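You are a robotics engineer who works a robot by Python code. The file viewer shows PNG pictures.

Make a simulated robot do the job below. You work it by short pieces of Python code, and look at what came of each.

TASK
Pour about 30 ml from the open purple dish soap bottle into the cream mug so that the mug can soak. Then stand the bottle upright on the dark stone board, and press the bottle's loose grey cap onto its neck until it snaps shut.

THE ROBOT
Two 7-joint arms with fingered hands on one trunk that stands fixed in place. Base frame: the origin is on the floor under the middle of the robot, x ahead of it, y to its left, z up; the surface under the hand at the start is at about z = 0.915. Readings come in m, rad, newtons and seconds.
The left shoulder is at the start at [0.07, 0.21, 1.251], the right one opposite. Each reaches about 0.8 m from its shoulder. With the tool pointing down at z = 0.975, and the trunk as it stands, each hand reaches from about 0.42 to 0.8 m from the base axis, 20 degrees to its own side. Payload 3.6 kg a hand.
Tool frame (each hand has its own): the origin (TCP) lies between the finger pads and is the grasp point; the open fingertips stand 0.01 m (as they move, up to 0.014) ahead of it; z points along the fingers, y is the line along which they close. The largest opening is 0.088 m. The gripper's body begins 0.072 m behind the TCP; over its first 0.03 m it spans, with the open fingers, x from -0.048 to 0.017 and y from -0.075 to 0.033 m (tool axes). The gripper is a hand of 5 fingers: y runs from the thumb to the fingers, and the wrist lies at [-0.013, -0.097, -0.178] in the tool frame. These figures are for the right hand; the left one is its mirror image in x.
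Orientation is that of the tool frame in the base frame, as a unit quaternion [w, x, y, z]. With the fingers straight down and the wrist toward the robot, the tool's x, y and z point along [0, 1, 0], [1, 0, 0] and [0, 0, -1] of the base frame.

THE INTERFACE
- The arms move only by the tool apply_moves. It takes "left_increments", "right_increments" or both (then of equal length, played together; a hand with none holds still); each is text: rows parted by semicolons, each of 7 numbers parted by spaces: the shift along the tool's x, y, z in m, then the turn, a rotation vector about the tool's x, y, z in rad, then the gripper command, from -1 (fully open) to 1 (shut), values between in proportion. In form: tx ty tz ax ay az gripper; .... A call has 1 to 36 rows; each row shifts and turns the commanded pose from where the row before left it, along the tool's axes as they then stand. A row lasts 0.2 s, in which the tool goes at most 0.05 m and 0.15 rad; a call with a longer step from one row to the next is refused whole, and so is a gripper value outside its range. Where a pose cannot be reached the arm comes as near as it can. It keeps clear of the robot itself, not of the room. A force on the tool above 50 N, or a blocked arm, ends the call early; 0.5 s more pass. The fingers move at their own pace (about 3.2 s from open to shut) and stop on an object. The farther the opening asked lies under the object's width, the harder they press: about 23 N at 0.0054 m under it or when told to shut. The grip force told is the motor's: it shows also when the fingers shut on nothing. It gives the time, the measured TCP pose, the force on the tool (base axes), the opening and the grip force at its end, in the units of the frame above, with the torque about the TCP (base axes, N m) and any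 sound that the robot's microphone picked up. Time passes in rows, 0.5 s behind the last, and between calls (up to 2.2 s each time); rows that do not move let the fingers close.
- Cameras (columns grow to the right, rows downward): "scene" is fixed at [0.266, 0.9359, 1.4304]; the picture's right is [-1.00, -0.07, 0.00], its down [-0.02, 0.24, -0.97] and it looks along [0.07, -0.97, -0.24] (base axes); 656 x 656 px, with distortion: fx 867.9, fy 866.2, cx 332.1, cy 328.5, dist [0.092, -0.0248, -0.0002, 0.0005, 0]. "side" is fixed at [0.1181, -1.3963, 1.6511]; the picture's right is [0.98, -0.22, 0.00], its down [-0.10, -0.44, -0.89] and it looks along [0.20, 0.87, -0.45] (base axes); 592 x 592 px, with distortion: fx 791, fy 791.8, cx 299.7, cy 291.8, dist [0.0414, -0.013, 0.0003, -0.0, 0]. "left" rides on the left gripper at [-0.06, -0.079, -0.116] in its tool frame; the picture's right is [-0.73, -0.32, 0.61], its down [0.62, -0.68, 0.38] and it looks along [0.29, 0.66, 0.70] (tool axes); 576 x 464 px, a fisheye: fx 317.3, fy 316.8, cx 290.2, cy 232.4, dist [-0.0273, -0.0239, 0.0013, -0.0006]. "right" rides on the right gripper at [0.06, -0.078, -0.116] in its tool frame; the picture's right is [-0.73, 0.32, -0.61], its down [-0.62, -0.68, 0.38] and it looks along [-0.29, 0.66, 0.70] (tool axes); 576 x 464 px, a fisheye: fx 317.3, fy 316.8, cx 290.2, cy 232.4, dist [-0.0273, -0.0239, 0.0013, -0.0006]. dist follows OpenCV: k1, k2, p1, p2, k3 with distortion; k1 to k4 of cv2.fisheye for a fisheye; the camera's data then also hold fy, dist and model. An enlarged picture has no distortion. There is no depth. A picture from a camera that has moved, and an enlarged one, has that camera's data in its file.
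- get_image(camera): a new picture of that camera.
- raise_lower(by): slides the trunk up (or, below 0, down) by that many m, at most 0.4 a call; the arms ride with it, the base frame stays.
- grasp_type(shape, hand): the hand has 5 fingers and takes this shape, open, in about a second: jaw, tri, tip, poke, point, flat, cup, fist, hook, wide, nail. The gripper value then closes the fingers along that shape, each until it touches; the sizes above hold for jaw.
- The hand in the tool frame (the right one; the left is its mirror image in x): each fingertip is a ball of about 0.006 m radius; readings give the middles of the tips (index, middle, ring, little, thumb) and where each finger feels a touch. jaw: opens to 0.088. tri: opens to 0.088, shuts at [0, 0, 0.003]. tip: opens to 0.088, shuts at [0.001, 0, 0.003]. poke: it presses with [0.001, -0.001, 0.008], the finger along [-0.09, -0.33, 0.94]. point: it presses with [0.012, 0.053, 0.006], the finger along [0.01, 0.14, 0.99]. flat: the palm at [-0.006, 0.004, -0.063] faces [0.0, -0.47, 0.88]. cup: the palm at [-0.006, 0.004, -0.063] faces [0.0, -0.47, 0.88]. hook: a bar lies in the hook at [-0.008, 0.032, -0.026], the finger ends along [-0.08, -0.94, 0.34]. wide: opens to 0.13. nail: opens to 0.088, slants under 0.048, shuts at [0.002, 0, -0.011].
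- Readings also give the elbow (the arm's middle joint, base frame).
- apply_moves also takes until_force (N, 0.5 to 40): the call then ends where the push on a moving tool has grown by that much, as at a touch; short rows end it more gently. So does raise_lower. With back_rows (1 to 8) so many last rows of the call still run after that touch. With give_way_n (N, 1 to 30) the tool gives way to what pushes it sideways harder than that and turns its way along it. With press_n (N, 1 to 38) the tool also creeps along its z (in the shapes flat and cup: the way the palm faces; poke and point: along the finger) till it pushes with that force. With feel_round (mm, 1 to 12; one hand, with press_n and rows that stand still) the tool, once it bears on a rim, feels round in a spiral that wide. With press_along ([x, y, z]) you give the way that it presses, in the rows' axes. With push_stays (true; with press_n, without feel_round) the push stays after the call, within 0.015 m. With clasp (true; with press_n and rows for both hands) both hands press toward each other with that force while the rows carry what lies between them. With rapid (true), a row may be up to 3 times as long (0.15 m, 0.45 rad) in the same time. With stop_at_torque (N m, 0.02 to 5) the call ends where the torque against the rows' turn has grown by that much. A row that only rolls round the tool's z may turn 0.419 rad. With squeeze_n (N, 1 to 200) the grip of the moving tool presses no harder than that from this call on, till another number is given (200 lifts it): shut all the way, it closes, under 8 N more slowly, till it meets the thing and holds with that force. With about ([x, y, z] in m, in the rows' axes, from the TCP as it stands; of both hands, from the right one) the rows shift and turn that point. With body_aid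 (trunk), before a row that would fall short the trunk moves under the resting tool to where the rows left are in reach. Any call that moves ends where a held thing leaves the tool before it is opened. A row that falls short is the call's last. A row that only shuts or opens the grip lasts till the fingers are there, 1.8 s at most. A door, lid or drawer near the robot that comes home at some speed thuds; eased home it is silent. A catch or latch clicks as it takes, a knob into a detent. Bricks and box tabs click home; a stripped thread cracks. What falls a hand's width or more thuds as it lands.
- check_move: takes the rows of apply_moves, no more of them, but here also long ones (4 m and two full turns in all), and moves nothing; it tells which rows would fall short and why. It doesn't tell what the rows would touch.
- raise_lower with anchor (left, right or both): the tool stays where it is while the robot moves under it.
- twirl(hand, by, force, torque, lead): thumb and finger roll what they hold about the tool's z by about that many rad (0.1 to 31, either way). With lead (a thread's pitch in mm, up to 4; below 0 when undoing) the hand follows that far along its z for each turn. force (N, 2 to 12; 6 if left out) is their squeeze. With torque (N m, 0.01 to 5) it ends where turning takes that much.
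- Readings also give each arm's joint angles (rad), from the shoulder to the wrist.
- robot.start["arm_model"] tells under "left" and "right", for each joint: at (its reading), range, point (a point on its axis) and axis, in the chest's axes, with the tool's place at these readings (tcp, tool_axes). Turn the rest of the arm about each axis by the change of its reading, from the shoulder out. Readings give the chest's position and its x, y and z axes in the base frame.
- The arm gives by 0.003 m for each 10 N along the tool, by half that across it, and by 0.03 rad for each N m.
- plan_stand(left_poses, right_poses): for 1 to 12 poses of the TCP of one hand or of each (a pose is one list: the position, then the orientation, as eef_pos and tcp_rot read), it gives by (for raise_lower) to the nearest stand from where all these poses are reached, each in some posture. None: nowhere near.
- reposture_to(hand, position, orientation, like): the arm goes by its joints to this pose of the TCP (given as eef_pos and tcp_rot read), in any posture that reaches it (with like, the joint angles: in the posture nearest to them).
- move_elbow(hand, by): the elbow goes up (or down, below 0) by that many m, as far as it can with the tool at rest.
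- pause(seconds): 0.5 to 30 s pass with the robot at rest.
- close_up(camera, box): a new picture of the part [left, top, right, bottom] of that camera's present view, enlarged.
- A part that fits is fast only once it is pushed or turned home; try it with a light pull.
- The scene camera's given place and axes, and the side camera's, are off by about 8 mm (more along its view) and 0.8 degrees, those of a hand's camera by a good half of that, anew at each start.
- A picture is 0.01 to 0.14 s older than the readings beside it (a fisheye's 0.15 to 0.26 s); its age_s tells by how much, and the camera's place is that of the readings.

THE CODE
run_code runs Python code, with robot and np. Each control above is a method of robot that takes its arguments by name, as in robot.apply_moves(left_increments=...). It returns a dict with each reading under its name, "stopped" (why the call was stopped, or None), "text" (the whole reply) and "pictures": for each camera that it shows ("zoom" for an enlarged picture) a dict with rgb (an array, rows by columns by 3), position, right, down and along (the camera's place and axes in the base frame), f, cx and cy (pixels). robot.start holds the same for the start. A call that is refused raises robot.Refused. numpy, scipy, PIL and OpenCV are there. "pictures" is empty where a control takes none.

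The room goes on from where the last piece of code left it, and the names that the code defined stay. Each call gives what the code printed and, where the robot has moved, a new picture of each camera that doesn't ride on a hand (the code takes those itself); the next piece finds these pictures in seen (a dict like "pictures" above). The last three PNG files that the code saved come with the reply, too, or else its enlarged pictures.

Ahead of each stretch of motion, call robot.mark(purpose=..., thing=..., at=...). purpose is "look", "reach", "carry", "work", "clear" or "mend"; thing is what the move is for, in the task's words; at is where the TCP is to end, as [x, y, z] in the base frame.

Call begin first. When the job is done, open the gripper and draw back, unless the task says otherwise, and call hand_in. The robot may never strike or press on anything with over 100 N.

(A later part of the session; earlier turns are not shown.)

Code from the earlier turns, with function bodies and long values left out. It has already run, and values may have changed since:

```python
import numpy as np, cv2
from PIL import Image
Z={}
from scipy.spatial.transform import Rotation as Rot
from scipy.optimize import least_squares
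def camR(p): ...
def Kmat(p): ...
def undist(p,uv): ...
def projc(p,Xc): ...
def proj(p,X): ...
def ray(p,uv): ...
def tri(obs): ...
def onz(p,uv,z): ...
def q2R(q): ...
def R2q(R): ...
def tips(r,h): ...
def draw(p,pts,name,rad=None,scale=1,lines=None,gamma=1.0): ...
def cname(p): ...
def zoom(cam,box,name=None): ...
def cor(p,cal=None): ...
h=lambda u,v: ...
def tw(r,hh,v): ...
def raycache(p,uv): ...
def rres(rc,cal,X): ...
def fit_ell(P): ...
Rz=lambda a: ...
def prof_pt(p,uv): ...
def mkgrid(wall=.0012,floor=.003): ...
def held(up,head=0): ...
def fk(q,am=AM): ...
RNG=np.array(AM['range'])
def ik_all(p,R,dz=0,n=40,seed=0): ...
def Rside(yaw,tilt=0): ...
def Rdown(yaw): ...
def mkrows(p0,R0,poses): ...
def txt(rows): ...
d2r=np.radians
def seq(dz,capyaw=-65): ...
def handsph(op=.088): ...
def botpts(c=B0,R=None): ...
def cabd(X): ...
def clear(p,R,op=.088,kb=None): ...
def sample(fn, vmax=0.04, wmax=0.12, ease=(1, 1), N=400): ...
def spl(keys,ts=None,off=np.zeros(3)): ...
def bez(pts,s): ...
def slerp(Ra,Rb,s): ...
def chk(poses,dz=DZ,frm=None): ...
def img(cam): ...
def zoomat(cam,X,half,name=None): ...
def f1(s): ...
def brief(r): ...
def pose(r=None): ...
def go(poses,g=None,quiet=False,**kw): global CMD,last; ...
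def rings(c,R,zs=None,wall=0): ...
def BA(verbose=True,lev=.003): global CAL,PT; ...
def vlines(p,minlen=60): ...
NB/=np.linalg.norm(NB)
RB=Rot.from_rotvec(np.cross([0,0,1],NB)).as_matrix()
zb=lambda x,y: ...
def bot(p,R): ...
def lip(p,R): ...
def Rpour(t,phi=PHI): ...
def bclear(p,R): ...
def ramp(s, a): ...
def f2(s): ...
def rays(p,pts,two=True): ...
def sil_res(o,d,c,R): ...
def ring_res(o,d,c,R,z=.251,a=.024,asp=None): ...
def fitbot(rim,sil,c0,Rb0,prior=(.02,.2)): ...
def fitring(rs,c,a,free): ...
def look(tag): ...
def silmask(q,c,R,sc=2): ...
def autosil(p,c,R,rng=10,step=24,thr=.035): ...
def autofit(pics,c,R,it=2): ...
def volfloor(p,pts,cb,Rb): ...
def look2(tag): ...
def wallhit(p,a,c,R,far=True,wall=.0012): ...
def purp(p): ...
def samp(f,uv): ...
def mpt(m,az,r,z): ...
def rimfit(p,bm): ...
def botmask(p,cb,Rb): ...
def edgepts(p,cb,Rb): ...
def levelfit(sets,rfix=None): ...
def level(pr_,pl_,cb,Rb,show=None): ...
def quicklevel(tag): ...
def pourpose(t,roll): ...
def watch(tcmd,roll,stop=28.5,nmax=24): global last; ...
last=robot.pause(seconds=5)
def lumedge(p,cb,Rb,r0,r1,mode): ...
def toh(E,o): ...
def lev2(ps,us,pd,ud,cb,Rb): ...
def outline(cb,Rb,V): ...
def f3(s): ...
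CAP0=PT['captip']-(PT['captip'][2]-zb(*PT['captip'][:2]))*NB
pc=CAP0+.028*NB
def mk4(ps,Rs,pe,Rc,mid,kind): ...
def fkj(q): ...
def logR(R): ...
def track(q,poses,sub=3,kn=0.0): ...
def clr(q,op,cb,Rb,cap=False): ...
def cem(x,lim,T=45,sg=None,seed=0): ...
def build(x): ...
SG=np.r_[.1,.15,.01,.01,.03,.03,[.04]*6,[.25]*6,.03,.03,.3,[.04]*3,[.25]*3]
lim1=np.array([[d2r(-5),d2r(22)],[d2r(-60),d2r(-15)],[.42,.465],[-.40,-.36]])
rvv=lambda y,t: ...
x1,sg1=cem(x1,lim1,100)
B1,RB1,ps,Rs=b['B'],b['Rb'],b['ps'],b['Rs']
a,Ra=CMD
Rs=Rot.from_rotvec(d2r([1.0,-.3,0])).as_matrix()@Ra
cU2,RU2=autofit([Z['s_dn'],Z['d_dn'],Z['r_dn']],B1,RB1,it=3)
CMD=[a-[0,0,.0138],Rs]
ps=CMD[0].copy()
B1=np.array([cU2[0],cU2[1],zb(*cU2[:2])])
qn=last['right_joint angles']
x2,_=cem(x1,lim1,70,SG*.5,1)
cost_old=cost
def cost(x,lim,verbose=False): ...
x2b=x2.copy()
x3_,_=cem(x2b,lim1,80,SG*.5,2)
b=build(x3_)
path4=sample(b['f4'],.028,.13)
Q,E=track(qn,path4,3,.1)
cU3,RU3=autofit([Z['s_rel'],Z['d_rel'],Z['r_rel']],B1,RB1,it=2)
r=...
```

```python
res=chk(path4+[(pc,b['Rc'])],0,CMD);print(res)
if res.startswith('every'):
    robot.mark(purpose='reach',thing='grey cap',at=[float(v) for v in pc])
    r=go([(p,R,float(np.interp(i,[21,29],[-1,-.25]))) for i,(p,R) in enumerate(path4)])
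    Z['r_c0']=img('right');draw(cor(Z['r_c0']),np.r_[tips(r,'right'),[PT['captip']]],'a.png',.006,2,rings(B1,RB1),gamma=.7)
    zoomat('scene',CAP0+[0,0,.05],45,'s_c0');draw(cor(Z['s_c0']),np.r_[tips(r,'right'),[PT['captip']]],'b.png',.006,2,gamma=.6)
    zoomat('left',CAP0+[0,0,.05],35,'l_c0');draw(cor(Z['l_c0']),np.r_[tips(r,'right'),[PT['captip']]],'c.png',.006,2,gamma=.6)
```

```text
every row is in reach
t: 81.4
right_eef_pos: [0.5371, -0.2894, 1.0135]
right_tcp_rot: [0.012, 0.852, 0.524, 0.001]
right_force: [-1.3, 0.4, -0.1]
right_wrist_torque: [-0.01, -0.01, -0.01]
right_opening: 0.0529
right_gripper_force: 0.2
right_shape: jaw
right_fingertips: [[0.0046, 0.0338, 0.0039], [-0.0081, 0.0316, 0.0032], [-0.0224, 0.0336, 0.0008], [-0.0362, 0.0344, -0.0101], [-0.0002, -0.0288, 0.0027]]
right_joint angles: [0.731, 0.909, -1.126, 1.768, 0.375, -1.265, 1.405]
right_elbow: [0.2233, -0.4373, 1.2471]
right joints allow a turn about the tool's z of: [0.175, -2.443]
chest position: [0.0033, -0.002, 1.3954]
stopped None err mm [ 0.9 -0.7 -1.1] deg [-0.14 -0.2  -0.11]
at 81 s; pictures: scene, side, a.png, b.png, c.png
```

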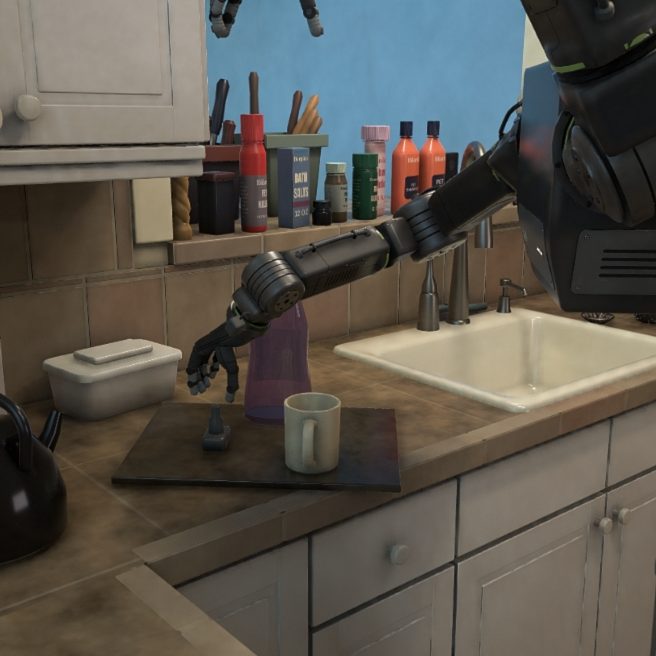

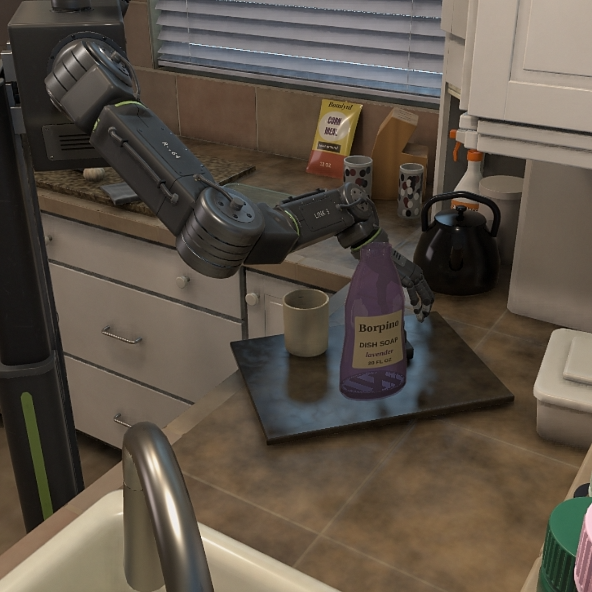

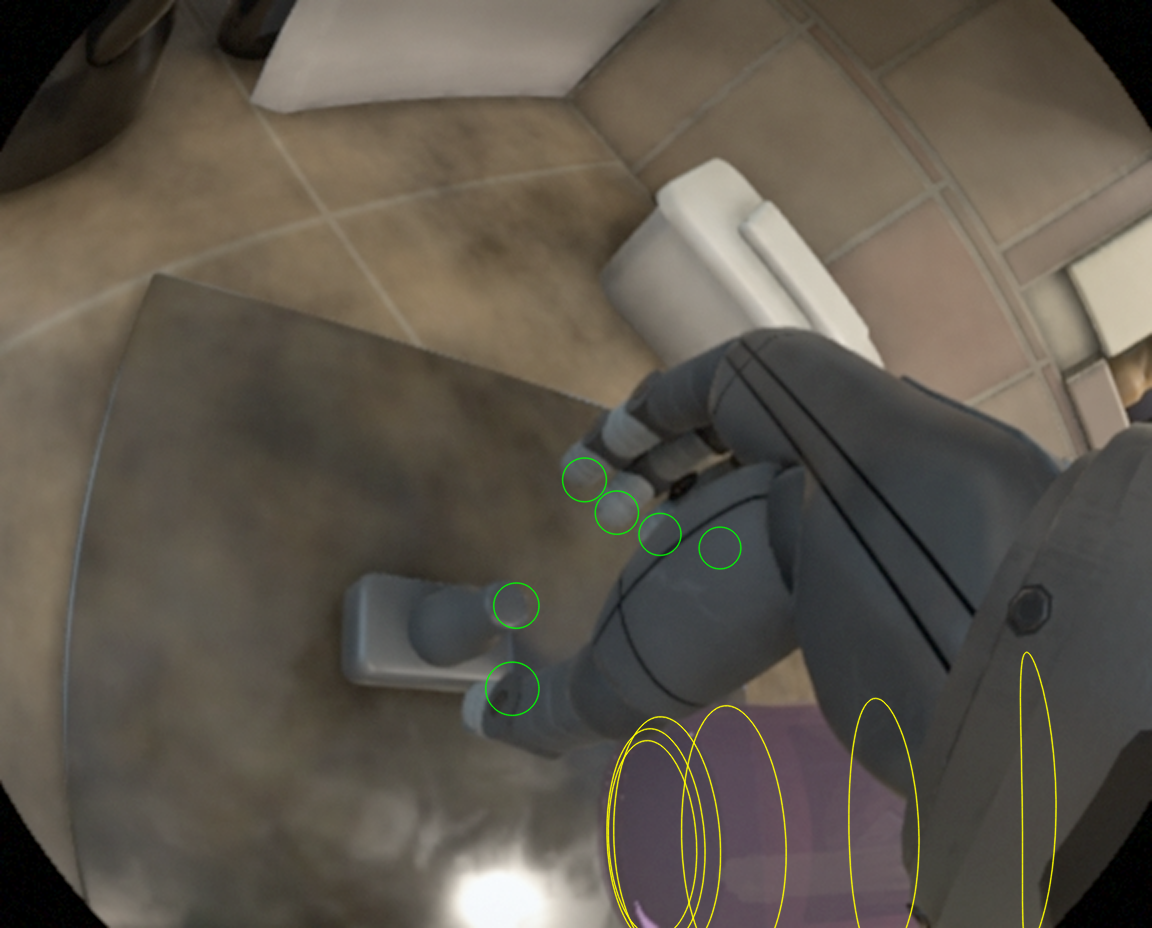

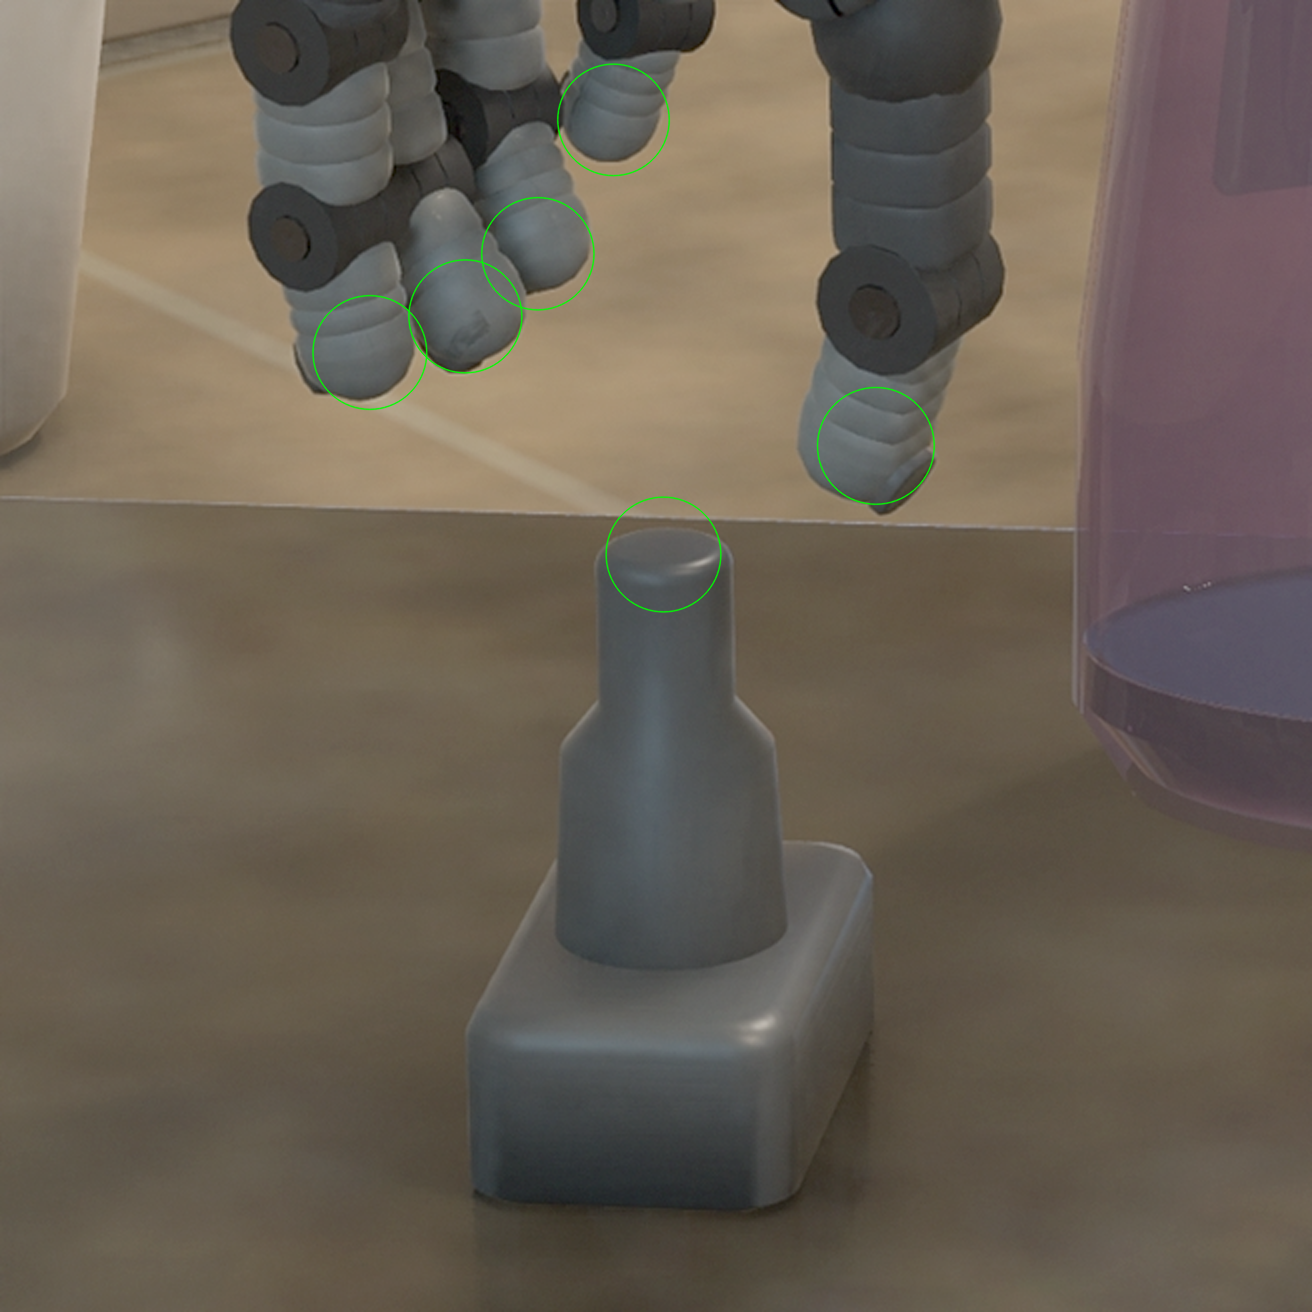

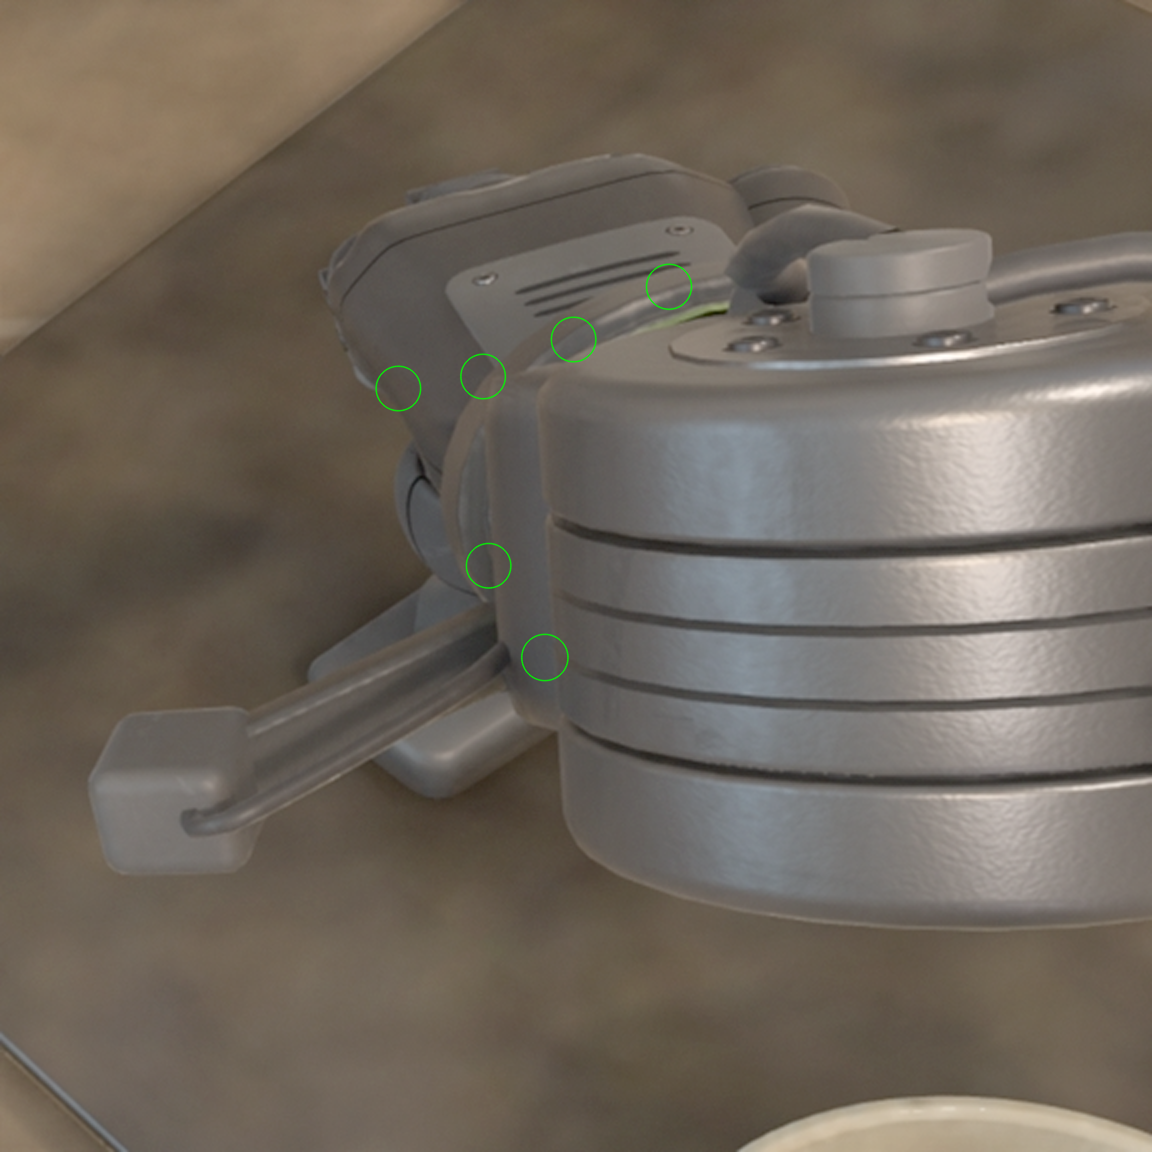

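```python
CD=np.array([.0272,.0164,.019,.004,.0121,.0112,.041,.0071,.046,.0617])
def capsdf(X,D=None):
    a,b_,H,rr,r1,r2,z2,r3,z3,zt=CD if D is None else D
    q=np.stack([np.abs(X[...,0])-a+rr,np.abs(X[...,1])-b_+rr,X[...,2]-H+rr],-1);box=np.maximum(np.linalg.norm(np.maximum(q,0),axis=-1)+np.minimum(q.max(-1),0)-rr,-X[...,2])
    rho=np.hypot(X[...,0],X[...,1]);noz=np.maximum(rho-np.interp(X[...,2],[H,z2,z3,zt-.002,zt-.0006,zt],[r1,r2,r3,r3,r3-.0006,r3-.002]),np.maximum(X[...,2]-zt,H-.003-X[...,2]))
    return np.minimum(box,noz)
def capres(rs,c,R,D=None):
    o=(np.array([x[0] for x in rs])-c)@R;d=np.array([x[1] for x in rs])@R;t0=((np.array([0,0,.03])-o)*d).sum(1);t=t0[:,None]+np.linspace(-.05,.05,801)
    return capsdf(o[:,None]+t[...,None]*d[:,None],D).min(1)
cs=[rays(Z['s_c0'],[(664,527),(595,575),(599,700),(561,745),(556,860),(510,950),(467,1035),(470,1150),(480,1196),(600,1205),(750,1209),(800,1188),(840,1105),(872,1030),(873,900),(855,852),(810,841),(783,840),(775,742),(736,695),(732,570),(580,722),(755,718)]),
rays(Z['r_cap'],[(295,580),(315,515),(400,425),(490,361),(560,392),(800,550),(868,615),(830,690),(740,793),(675,832),(500,731),(330,624),(662,375),(729,440)]),
rays(Z['l_cap'],[(168,685),(176,750),(280,830),(410,903),(650,758),(868,600),(880,520),(760,428),(625,361),(280,581),(530,347),(425,420)]),
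rays(Z['d_cap'],[(289,91),(247,125),(245,190),(219,218),(331,125),(332,196),(352,225),(390,345),(425,400),(421,485),(340,509),(250,517)],False),
rays(Z['r_precap'],[(559,630),(645,489),(780,546),(838,517),(945,555),(985,450),(1045,395),(707,732),(728,797),(830,857),(800,945),(777,1030),(840,1120)])]
allr=sum(cs,[]);RC0=RB@Rz(d2r(91.6))
so=least_squares(lambda x:np.r_[capres(allr,CAP0+x[:3],Rot.from_rotvec(x[3:6]).as_matrix()@RC0,CD+x[6:])/.0002,x[6:]/.003,x[3:5]/.01],np.zeros(16),x_scale=[.001]*3+[.02]*3+[.001]*10,loss='soft_l1')
CD=CD+so.x[6:];CAP0=CAP0+so.x[:3];RC0=Rot.from_rotvec(so.x[3:6]).as_matrix()@RC0;print(CD,CAP0,np.degrees(so.x[3:6]),np.abs(so.fun[:len(allr)]).mean()*.2)
zoomat('right',CAP0+[0,0,.035],60,'r_c0z')
def capoutline(p,c,R,sc=2):
    q=cor(p);g=np.stack(np.meshgrid(np.arange(-.029,.029,.0005),np.arange(-.018,.018,.0005),np.arange(0,.064,.0005)),-1).reshape(-1,3);s=capsdf(g);g=g[(s<=0.0001)&(s>-.001)]
    uv=(proj(q,g@R.T+c)+.5)*sc-.5;m=np.zeros(np.array(p['rgb'].shape[:2])*sc,np.uint8)
    for lo,hi in((-1,CD[2]),(CD[2]+.0002,CD[8]),(CD[8],1)): cv2.fillConvexPoly(m,cv2.convexHull(np.round(uv[(g[:,2]>=lo)&(g[:,2]<=hi)]).astype(np.int32)),255)
    return cv2.findContours(m,cv2.RETR_EXTERNAL,cv2.CHAIN_APPROX_NONE)[0]
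def drawcap(p,c,R,name,lines=None,gamma=.6):
    im=draw(cor(p),None,None,None,2,lines,gamma=gamma);cv2.drawContours(im,capoutline(p,c,R),-1,(0,255,0),1);Image.fromarray(im).save(name)
drawcap(Z['r_c0z'],CAP0,RC0,'a.png')
```

```text
[0.0279 0.017  0.0201 0.0057 0.0119 0.0112 0.0388 0.007  0.0443 0.0615] [ 0.5373 -0.2903  0.9327] [-0.025  -0.267  -0.2564] 0.13091016788121718
at 81 s; pictures: a.png
```

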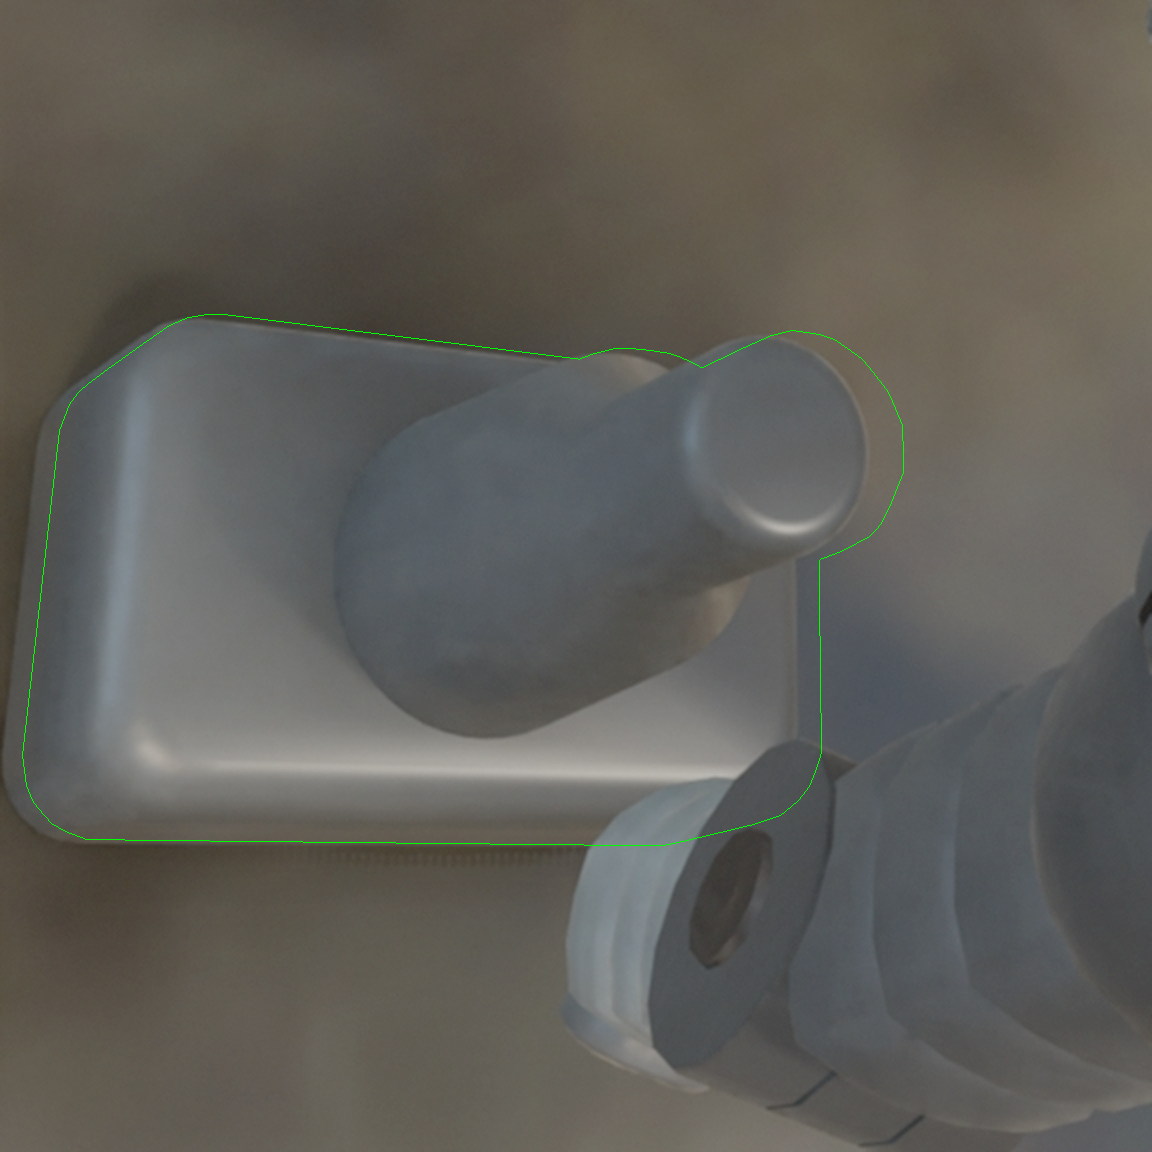

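```python
Rc=b['Rc'];pc=CAP0+.0312*NB+[-.001,.001,0]-Rc@[-.0015,.0015,0];print(pc,CMD[0])
a,Ra=CMD
path=sample(lambda s:(bez([a,pc+.03*NB,pc],s),Rc),.015,.1);n=len(path)
path=[(p,R,-.25+.3*(i+1)/n) for i,(p,R) in enumerate(path)]
robot.mark(purpose='reach',thing='grey cap',at=[float(v) for v in pc])
r=go(path+[(pc,Rc,1)])
zoomat('scene',CAP0+[0,0,.04],40,'s_c1');drawcap(Z['s_c1'],CAP0,RC0,'a.png')
zoomat('right',CAP0+[0,0,.03],80,'r_c1');drawcap(Z['r_c1'],CAP0,RC0,'b.png')
```

```text
[ 0.5353 -0.2868  0.9638] [ 0.5362 -0.2887  1.0146]
t: 85.0
right_eef_pos: [0.5356, -0.287, 0.9657]
right_tcp_rot: [0.013, 0.851, 0.525, 0.002]
right_force: [-0.3, 0.2, 1.8]
right_wrist_torque: [-0.07, -0.03, 0.03]
right_opening: 0.0104
right_gripper_force: 23.0
right_shape: jaw
right_fingertips: [[0.0095, 0.0032, 0.0008], [-0.0105, 0.0171, 0.0044], [-0.0237, 0.0056, -0.0002], [-0.0351, 0.007, -0.0094], [0.0012, -0.0101, 0.0006]]
right_touch: [[0.0068, 0.0034, 0.0017], [-0.0089, 0.0139, 0.0035], -, -, [-0.0003, -0.0053, 0.0013]]
right_joint angles: [0.668, 0.845, -1.145, 1.648, 0.29, -1.171, 1.436]
right_elbow: [0.2136, -0.4207, 1.2286]
right joints allow a turn about the tool's z of: [0.349, -0.873]
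chest position: [0.003, -0.0016, 1.3954]
stopped None err mm [ 0.3 -0.2  1.9] deg [-0.18 -0.36  0.05]
at 86 s; pictures: scene, side, a.png, b.png
```

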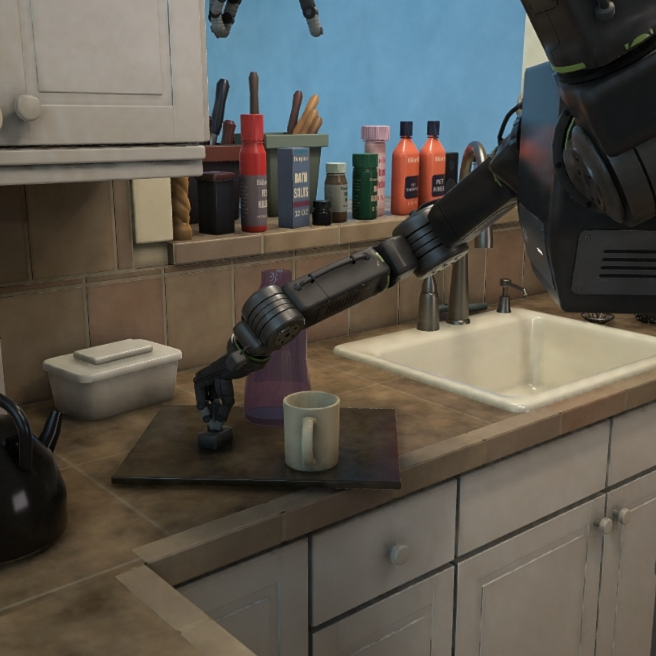

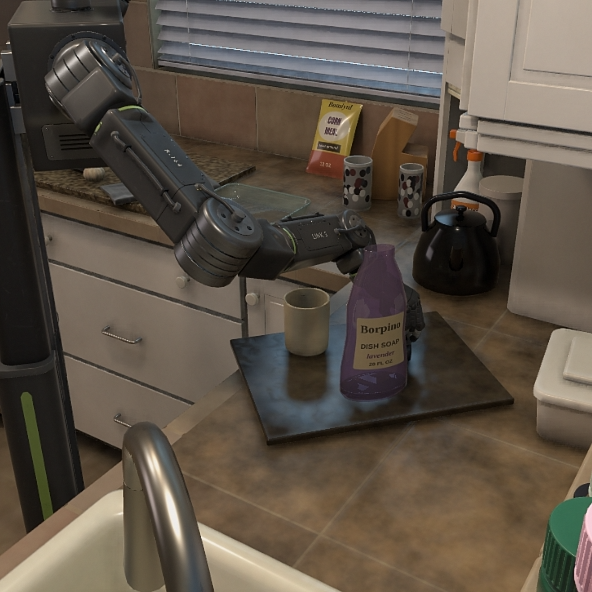

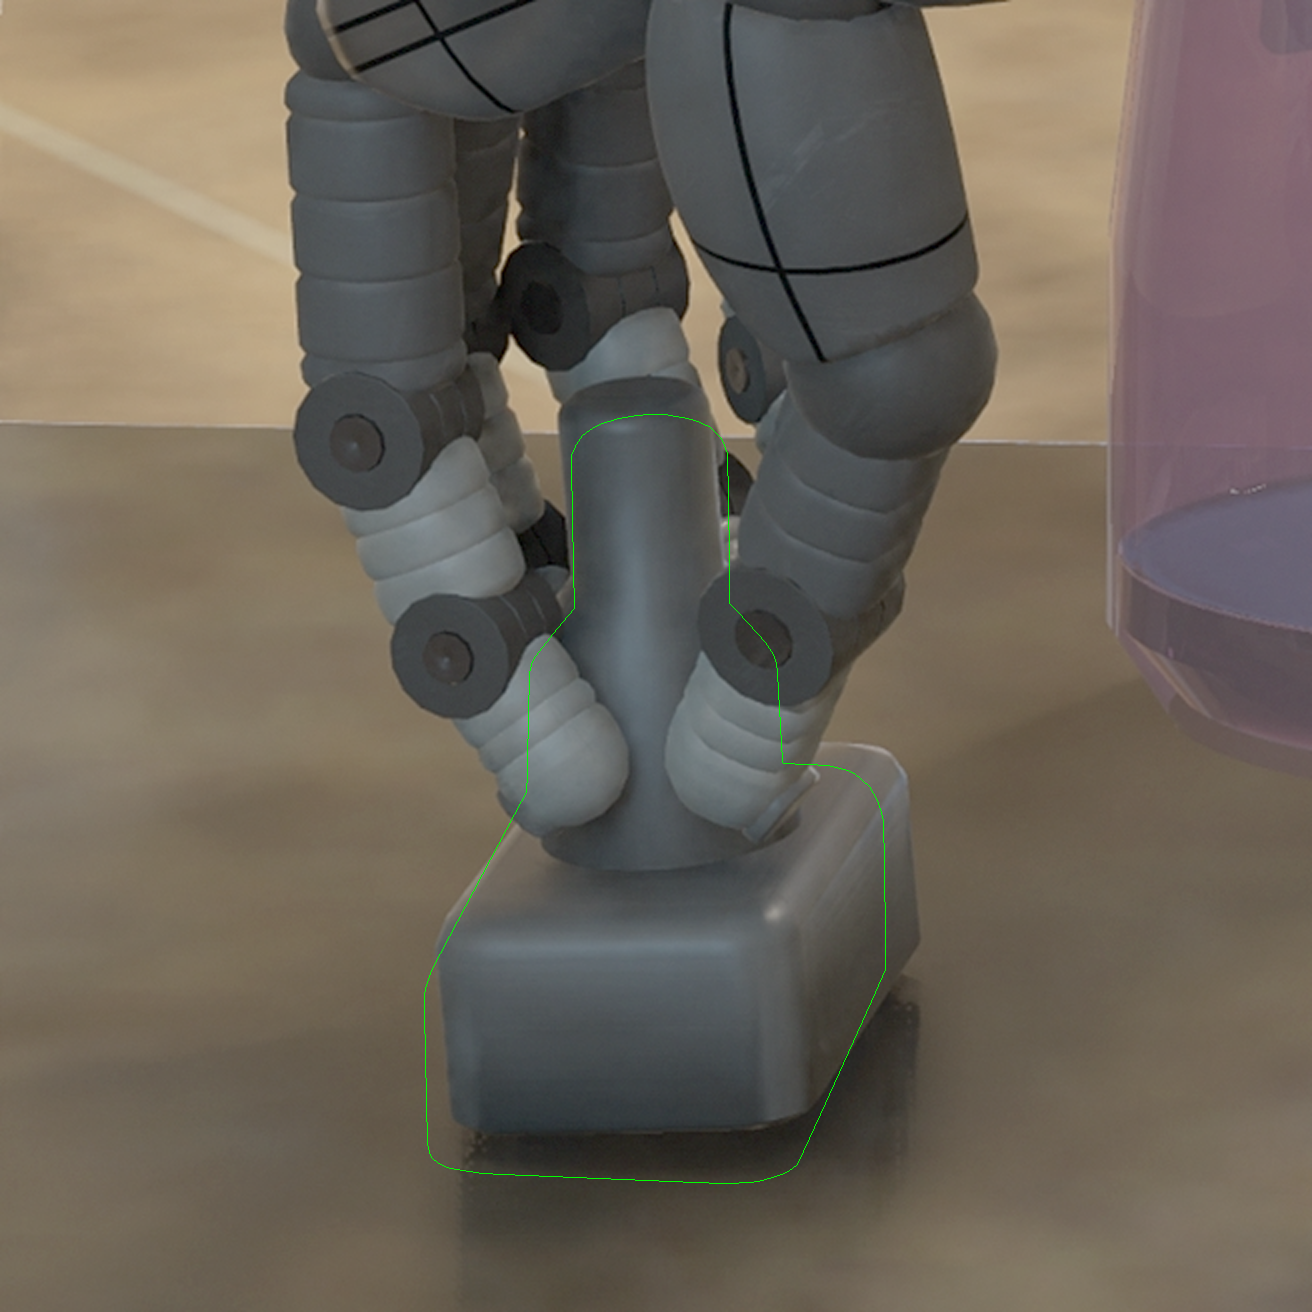

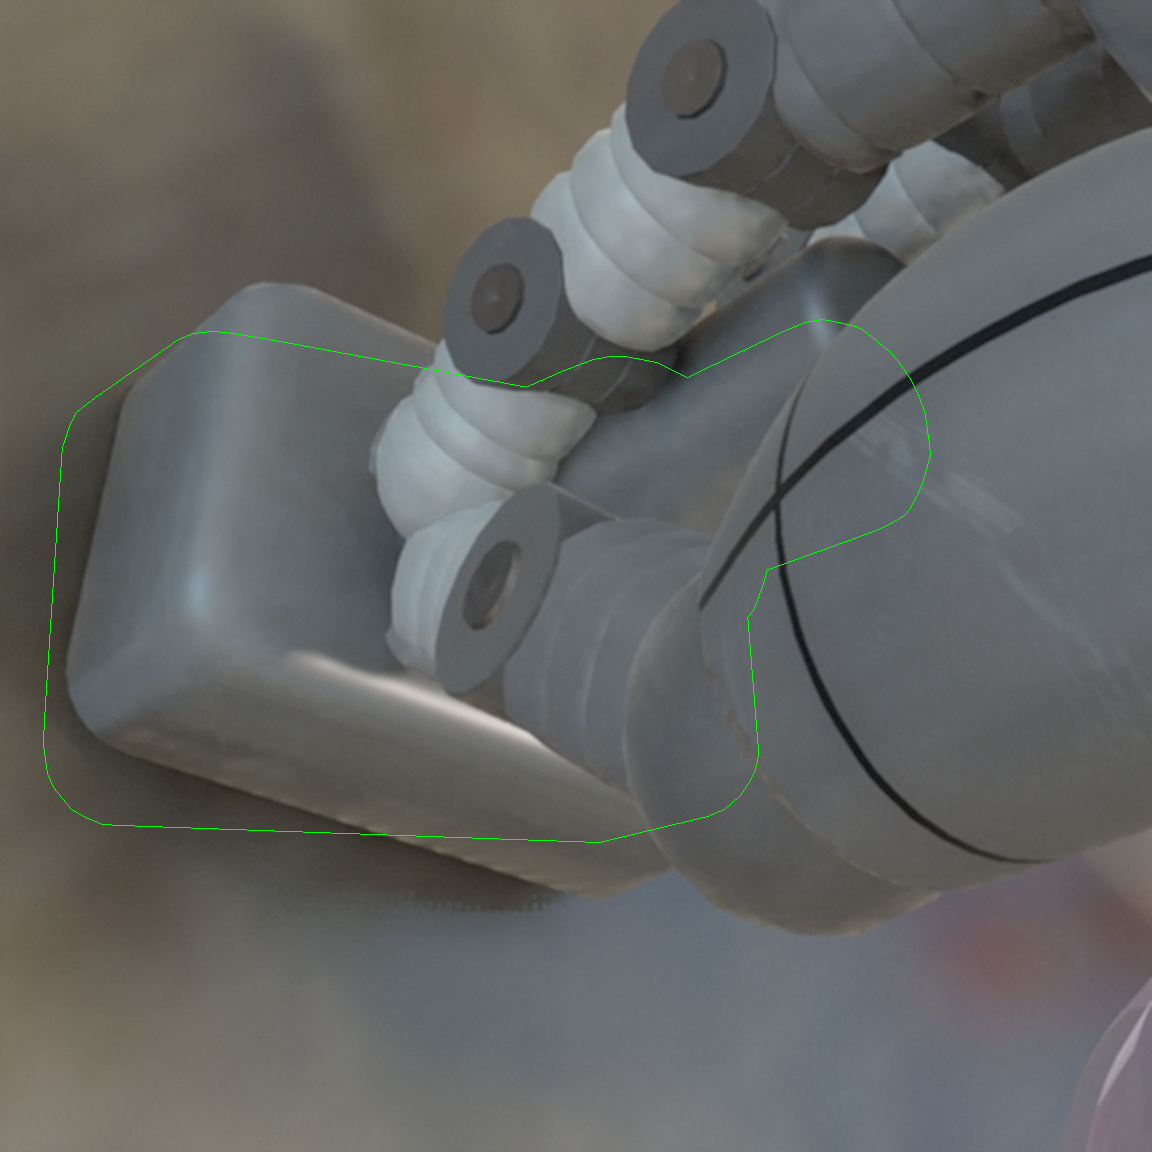

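```python
def fitcap(groups,c0,R0_,free=(),sig=.0015):
    # groups: list of ray lists; those in free get their own small offset (hand camera pose noise)
    m=c0+R0_@[0,0,.025]
    def un(x):
        R=Rot.from_rotvec(x[3:6]).as_matrix()@R0_;return m+x[:3]-R@[0,0,.025],R
    def f(x):
        c,R=un(x);return np.concatenate([capres(g,c+(x[6:9] if i in free else 0),R)/.00025 for i,g in enumerate(groups)]+[x[6:9]/sig,x[:3]/.02])
    so=least_squares(f,np.zeros(9),x_scale=[.001]*3+[.02]*3+[.001]*3,loss='soft_l1');sd=np.sqrt(np.diag(np.linalg.inv(so.jac.T@so.jac)))
    print('res',np.round(so.fun[:-6]*.25,1),'off',so.x[6:],'sd',sd[:3],np.degrees(sd[3:6]));return (*un(so.x),so.x[6:])
g1=rays(Z['s_c1'],[(635,375),(557,415),(562,480),(712,410),(480,870),(437,945),(447,1060),(462,1126),(600,1134),(740,1131),(808,1112),(870,1020),(920,945),(912,840),(895,757),(850,744)])
g2=rays(Z['r_c1'],[(66,675),(90,545),(122,402),(190,335),(272,283),(380,322),(105,742),(300,806),(500,872),(600,898),(650,880),(750,288),(850,236)])
cc,RCc,off=fitcap([g1,g2],CAP0,RC0,(1,))
print(cc-CAP0,np.degrees(Rot.from_matrix(RCc@RC0.T).as_rotvec()))
p,R=pose();cH,RcH=R.T@(cc-p),R.T@RCc;print(cH,RcH,cH+RcH@[0,0,.029])
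drawcap(Z['s_c1'],cc,RCc,'a.png');drawcap(Z['r_c1'],cc+off,RCc,'b.png')
```

```text
res [-0.  -0.  -0.1  0.2  0.5 -0.3 -0.7 -0.4 -0.  -0.2 -0.  -0.  -0.1 -1.  -1.  -1.4  0.8  0.1 -0.8 -0.5  0.7  0.  -1.  -0.6  1.8  2.7  1.8  1.4  1. ] off [0.0021 0.0003 0.0019] sd [0.0004 0.0015 0.0006] [0.3522 0.4492 1.3725]
[-0.003  -0.0005  0.0034] [ 1.3269  4.6864 -4.1271]
[-0.0037 -0.0001  0.0297] [[ 0.9142 -0.4052  0.0129]
 [-0.4047 -0.9103  0.0872]
 [-0.0236 -0.085  -0.9961]] [-0.0033  0.0024  0.0008]
at 86 s; pictures: a.png, b.png
```

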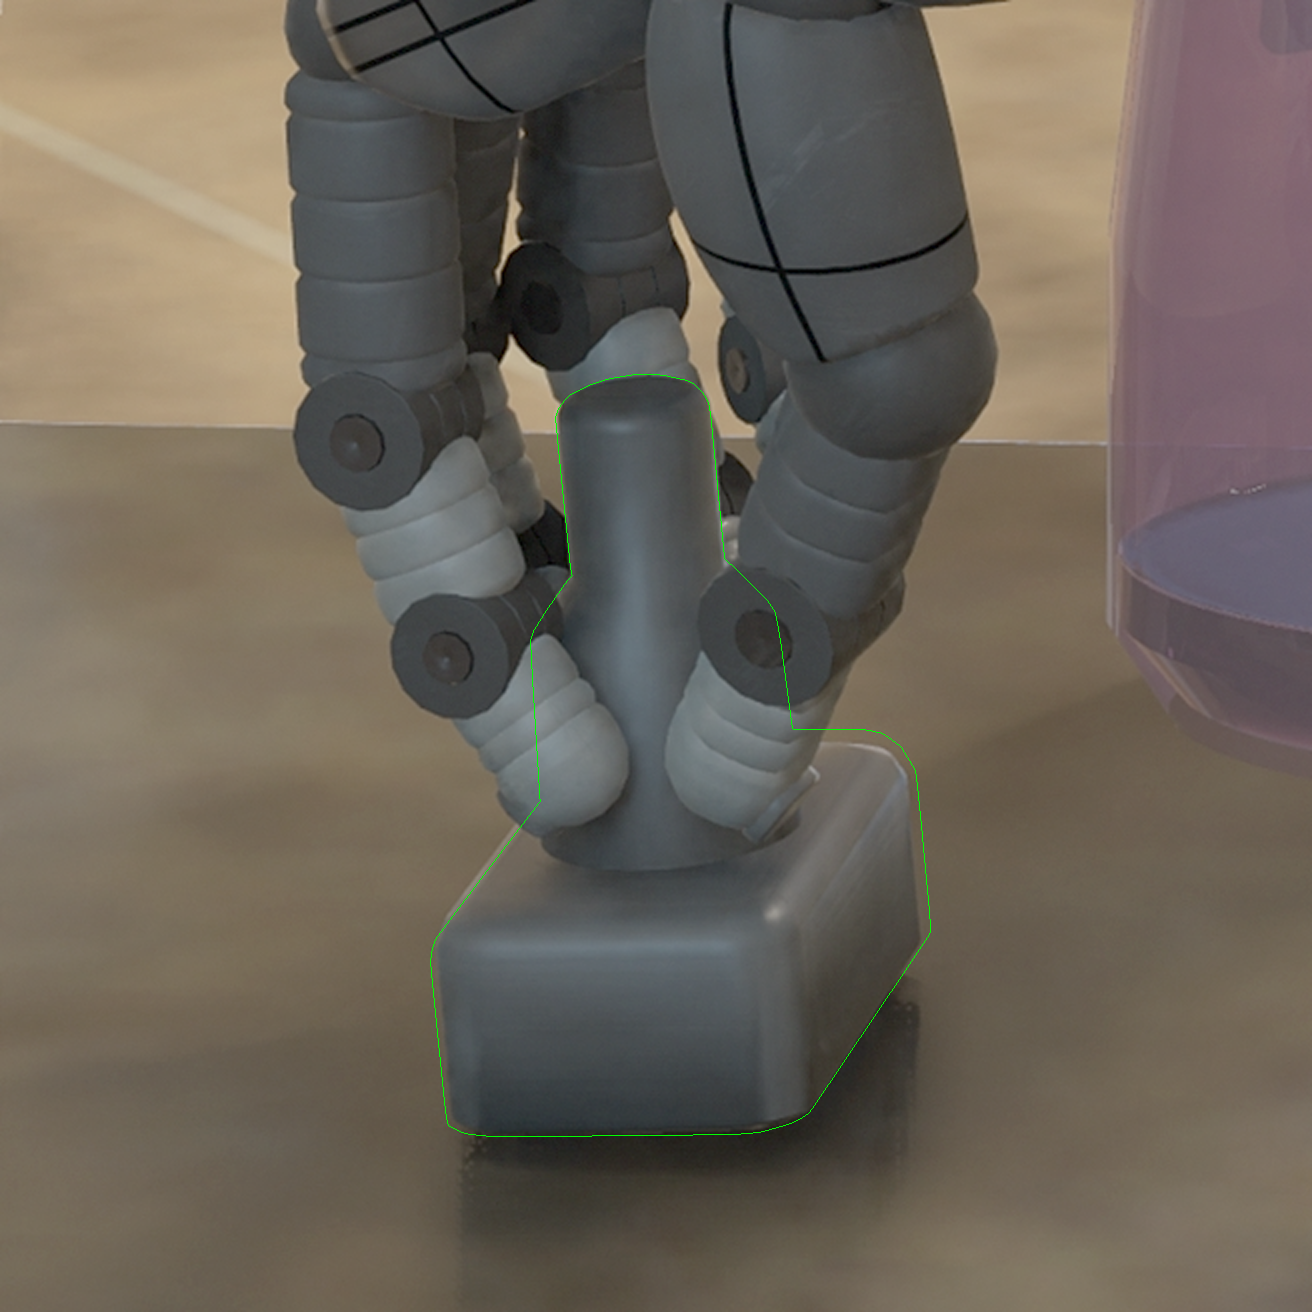

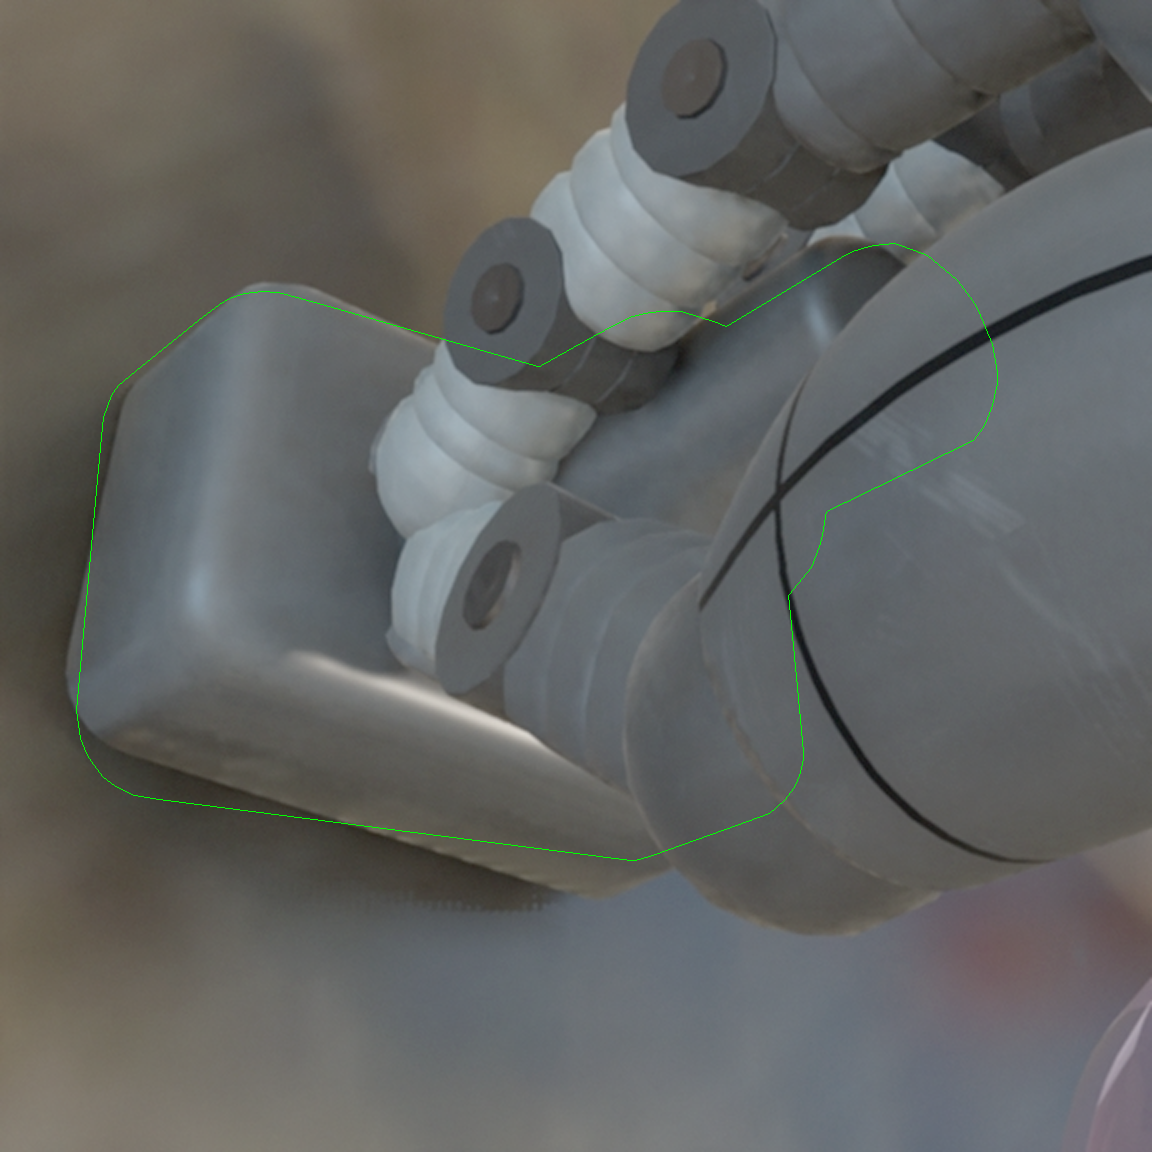

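```python
zoomat('scene',CAP0+[0,0,.04],40,'s_c2');drawcap(Z['s_c2'],CAP0,RC0,'a.png')
zoomat('right',CAP0+[0,0,.03],80,'r_c2');drawcap(Z['r_c2'],CAP0,RC0,'b.png')
last=robot.pause(seconds=.5);brief(last)
zoomat('right',CAP0+[0,0,.03],80,'r_c3');drawcap(Z['r_c3'],CAP0,RC0,'c.png')
```

```text
t: 86.6
right_eef_pos: [0.5368, -0.286, 0.9662]
right_tcp_rot: [0.013, 0.851, 0.525, 0.002]
right_force: [-0.5, 2.9, 4.1]
right_mean force: [-0.12, 1.49, 3.31]
right_wrist_torque: [-0.1, -0.02, 0.0]
right_opening: 0.0038
right_gripper_force: 22.7
right_shape: jaw
right_fingertips: [[0.0059, -0.0025, 0.001], [-0.0141, 0.0176, 0.0053], [-0.0233, -0.0006, -0.0004], [-0.0352, 0.0017, -0.01], [0.0002, -0.0076, 0.002]]
right_touch: [[0.0041, -0.0011, 0.004], [-0.0122, 0.0148, 0.006], -, -, [-0.001, -0.0045, 0.0016]]
right_joint angles: [0.67, 0.843, -1.145, 1.648, 0.29, -1.173, 1.436]
right_elbow: [0.2198, -0.424, 1.2252]
chest position: [0.0022, -0.0003, 1.3948]
at 87 s; pictures: scene, side, a.png, b.png, c.png
```

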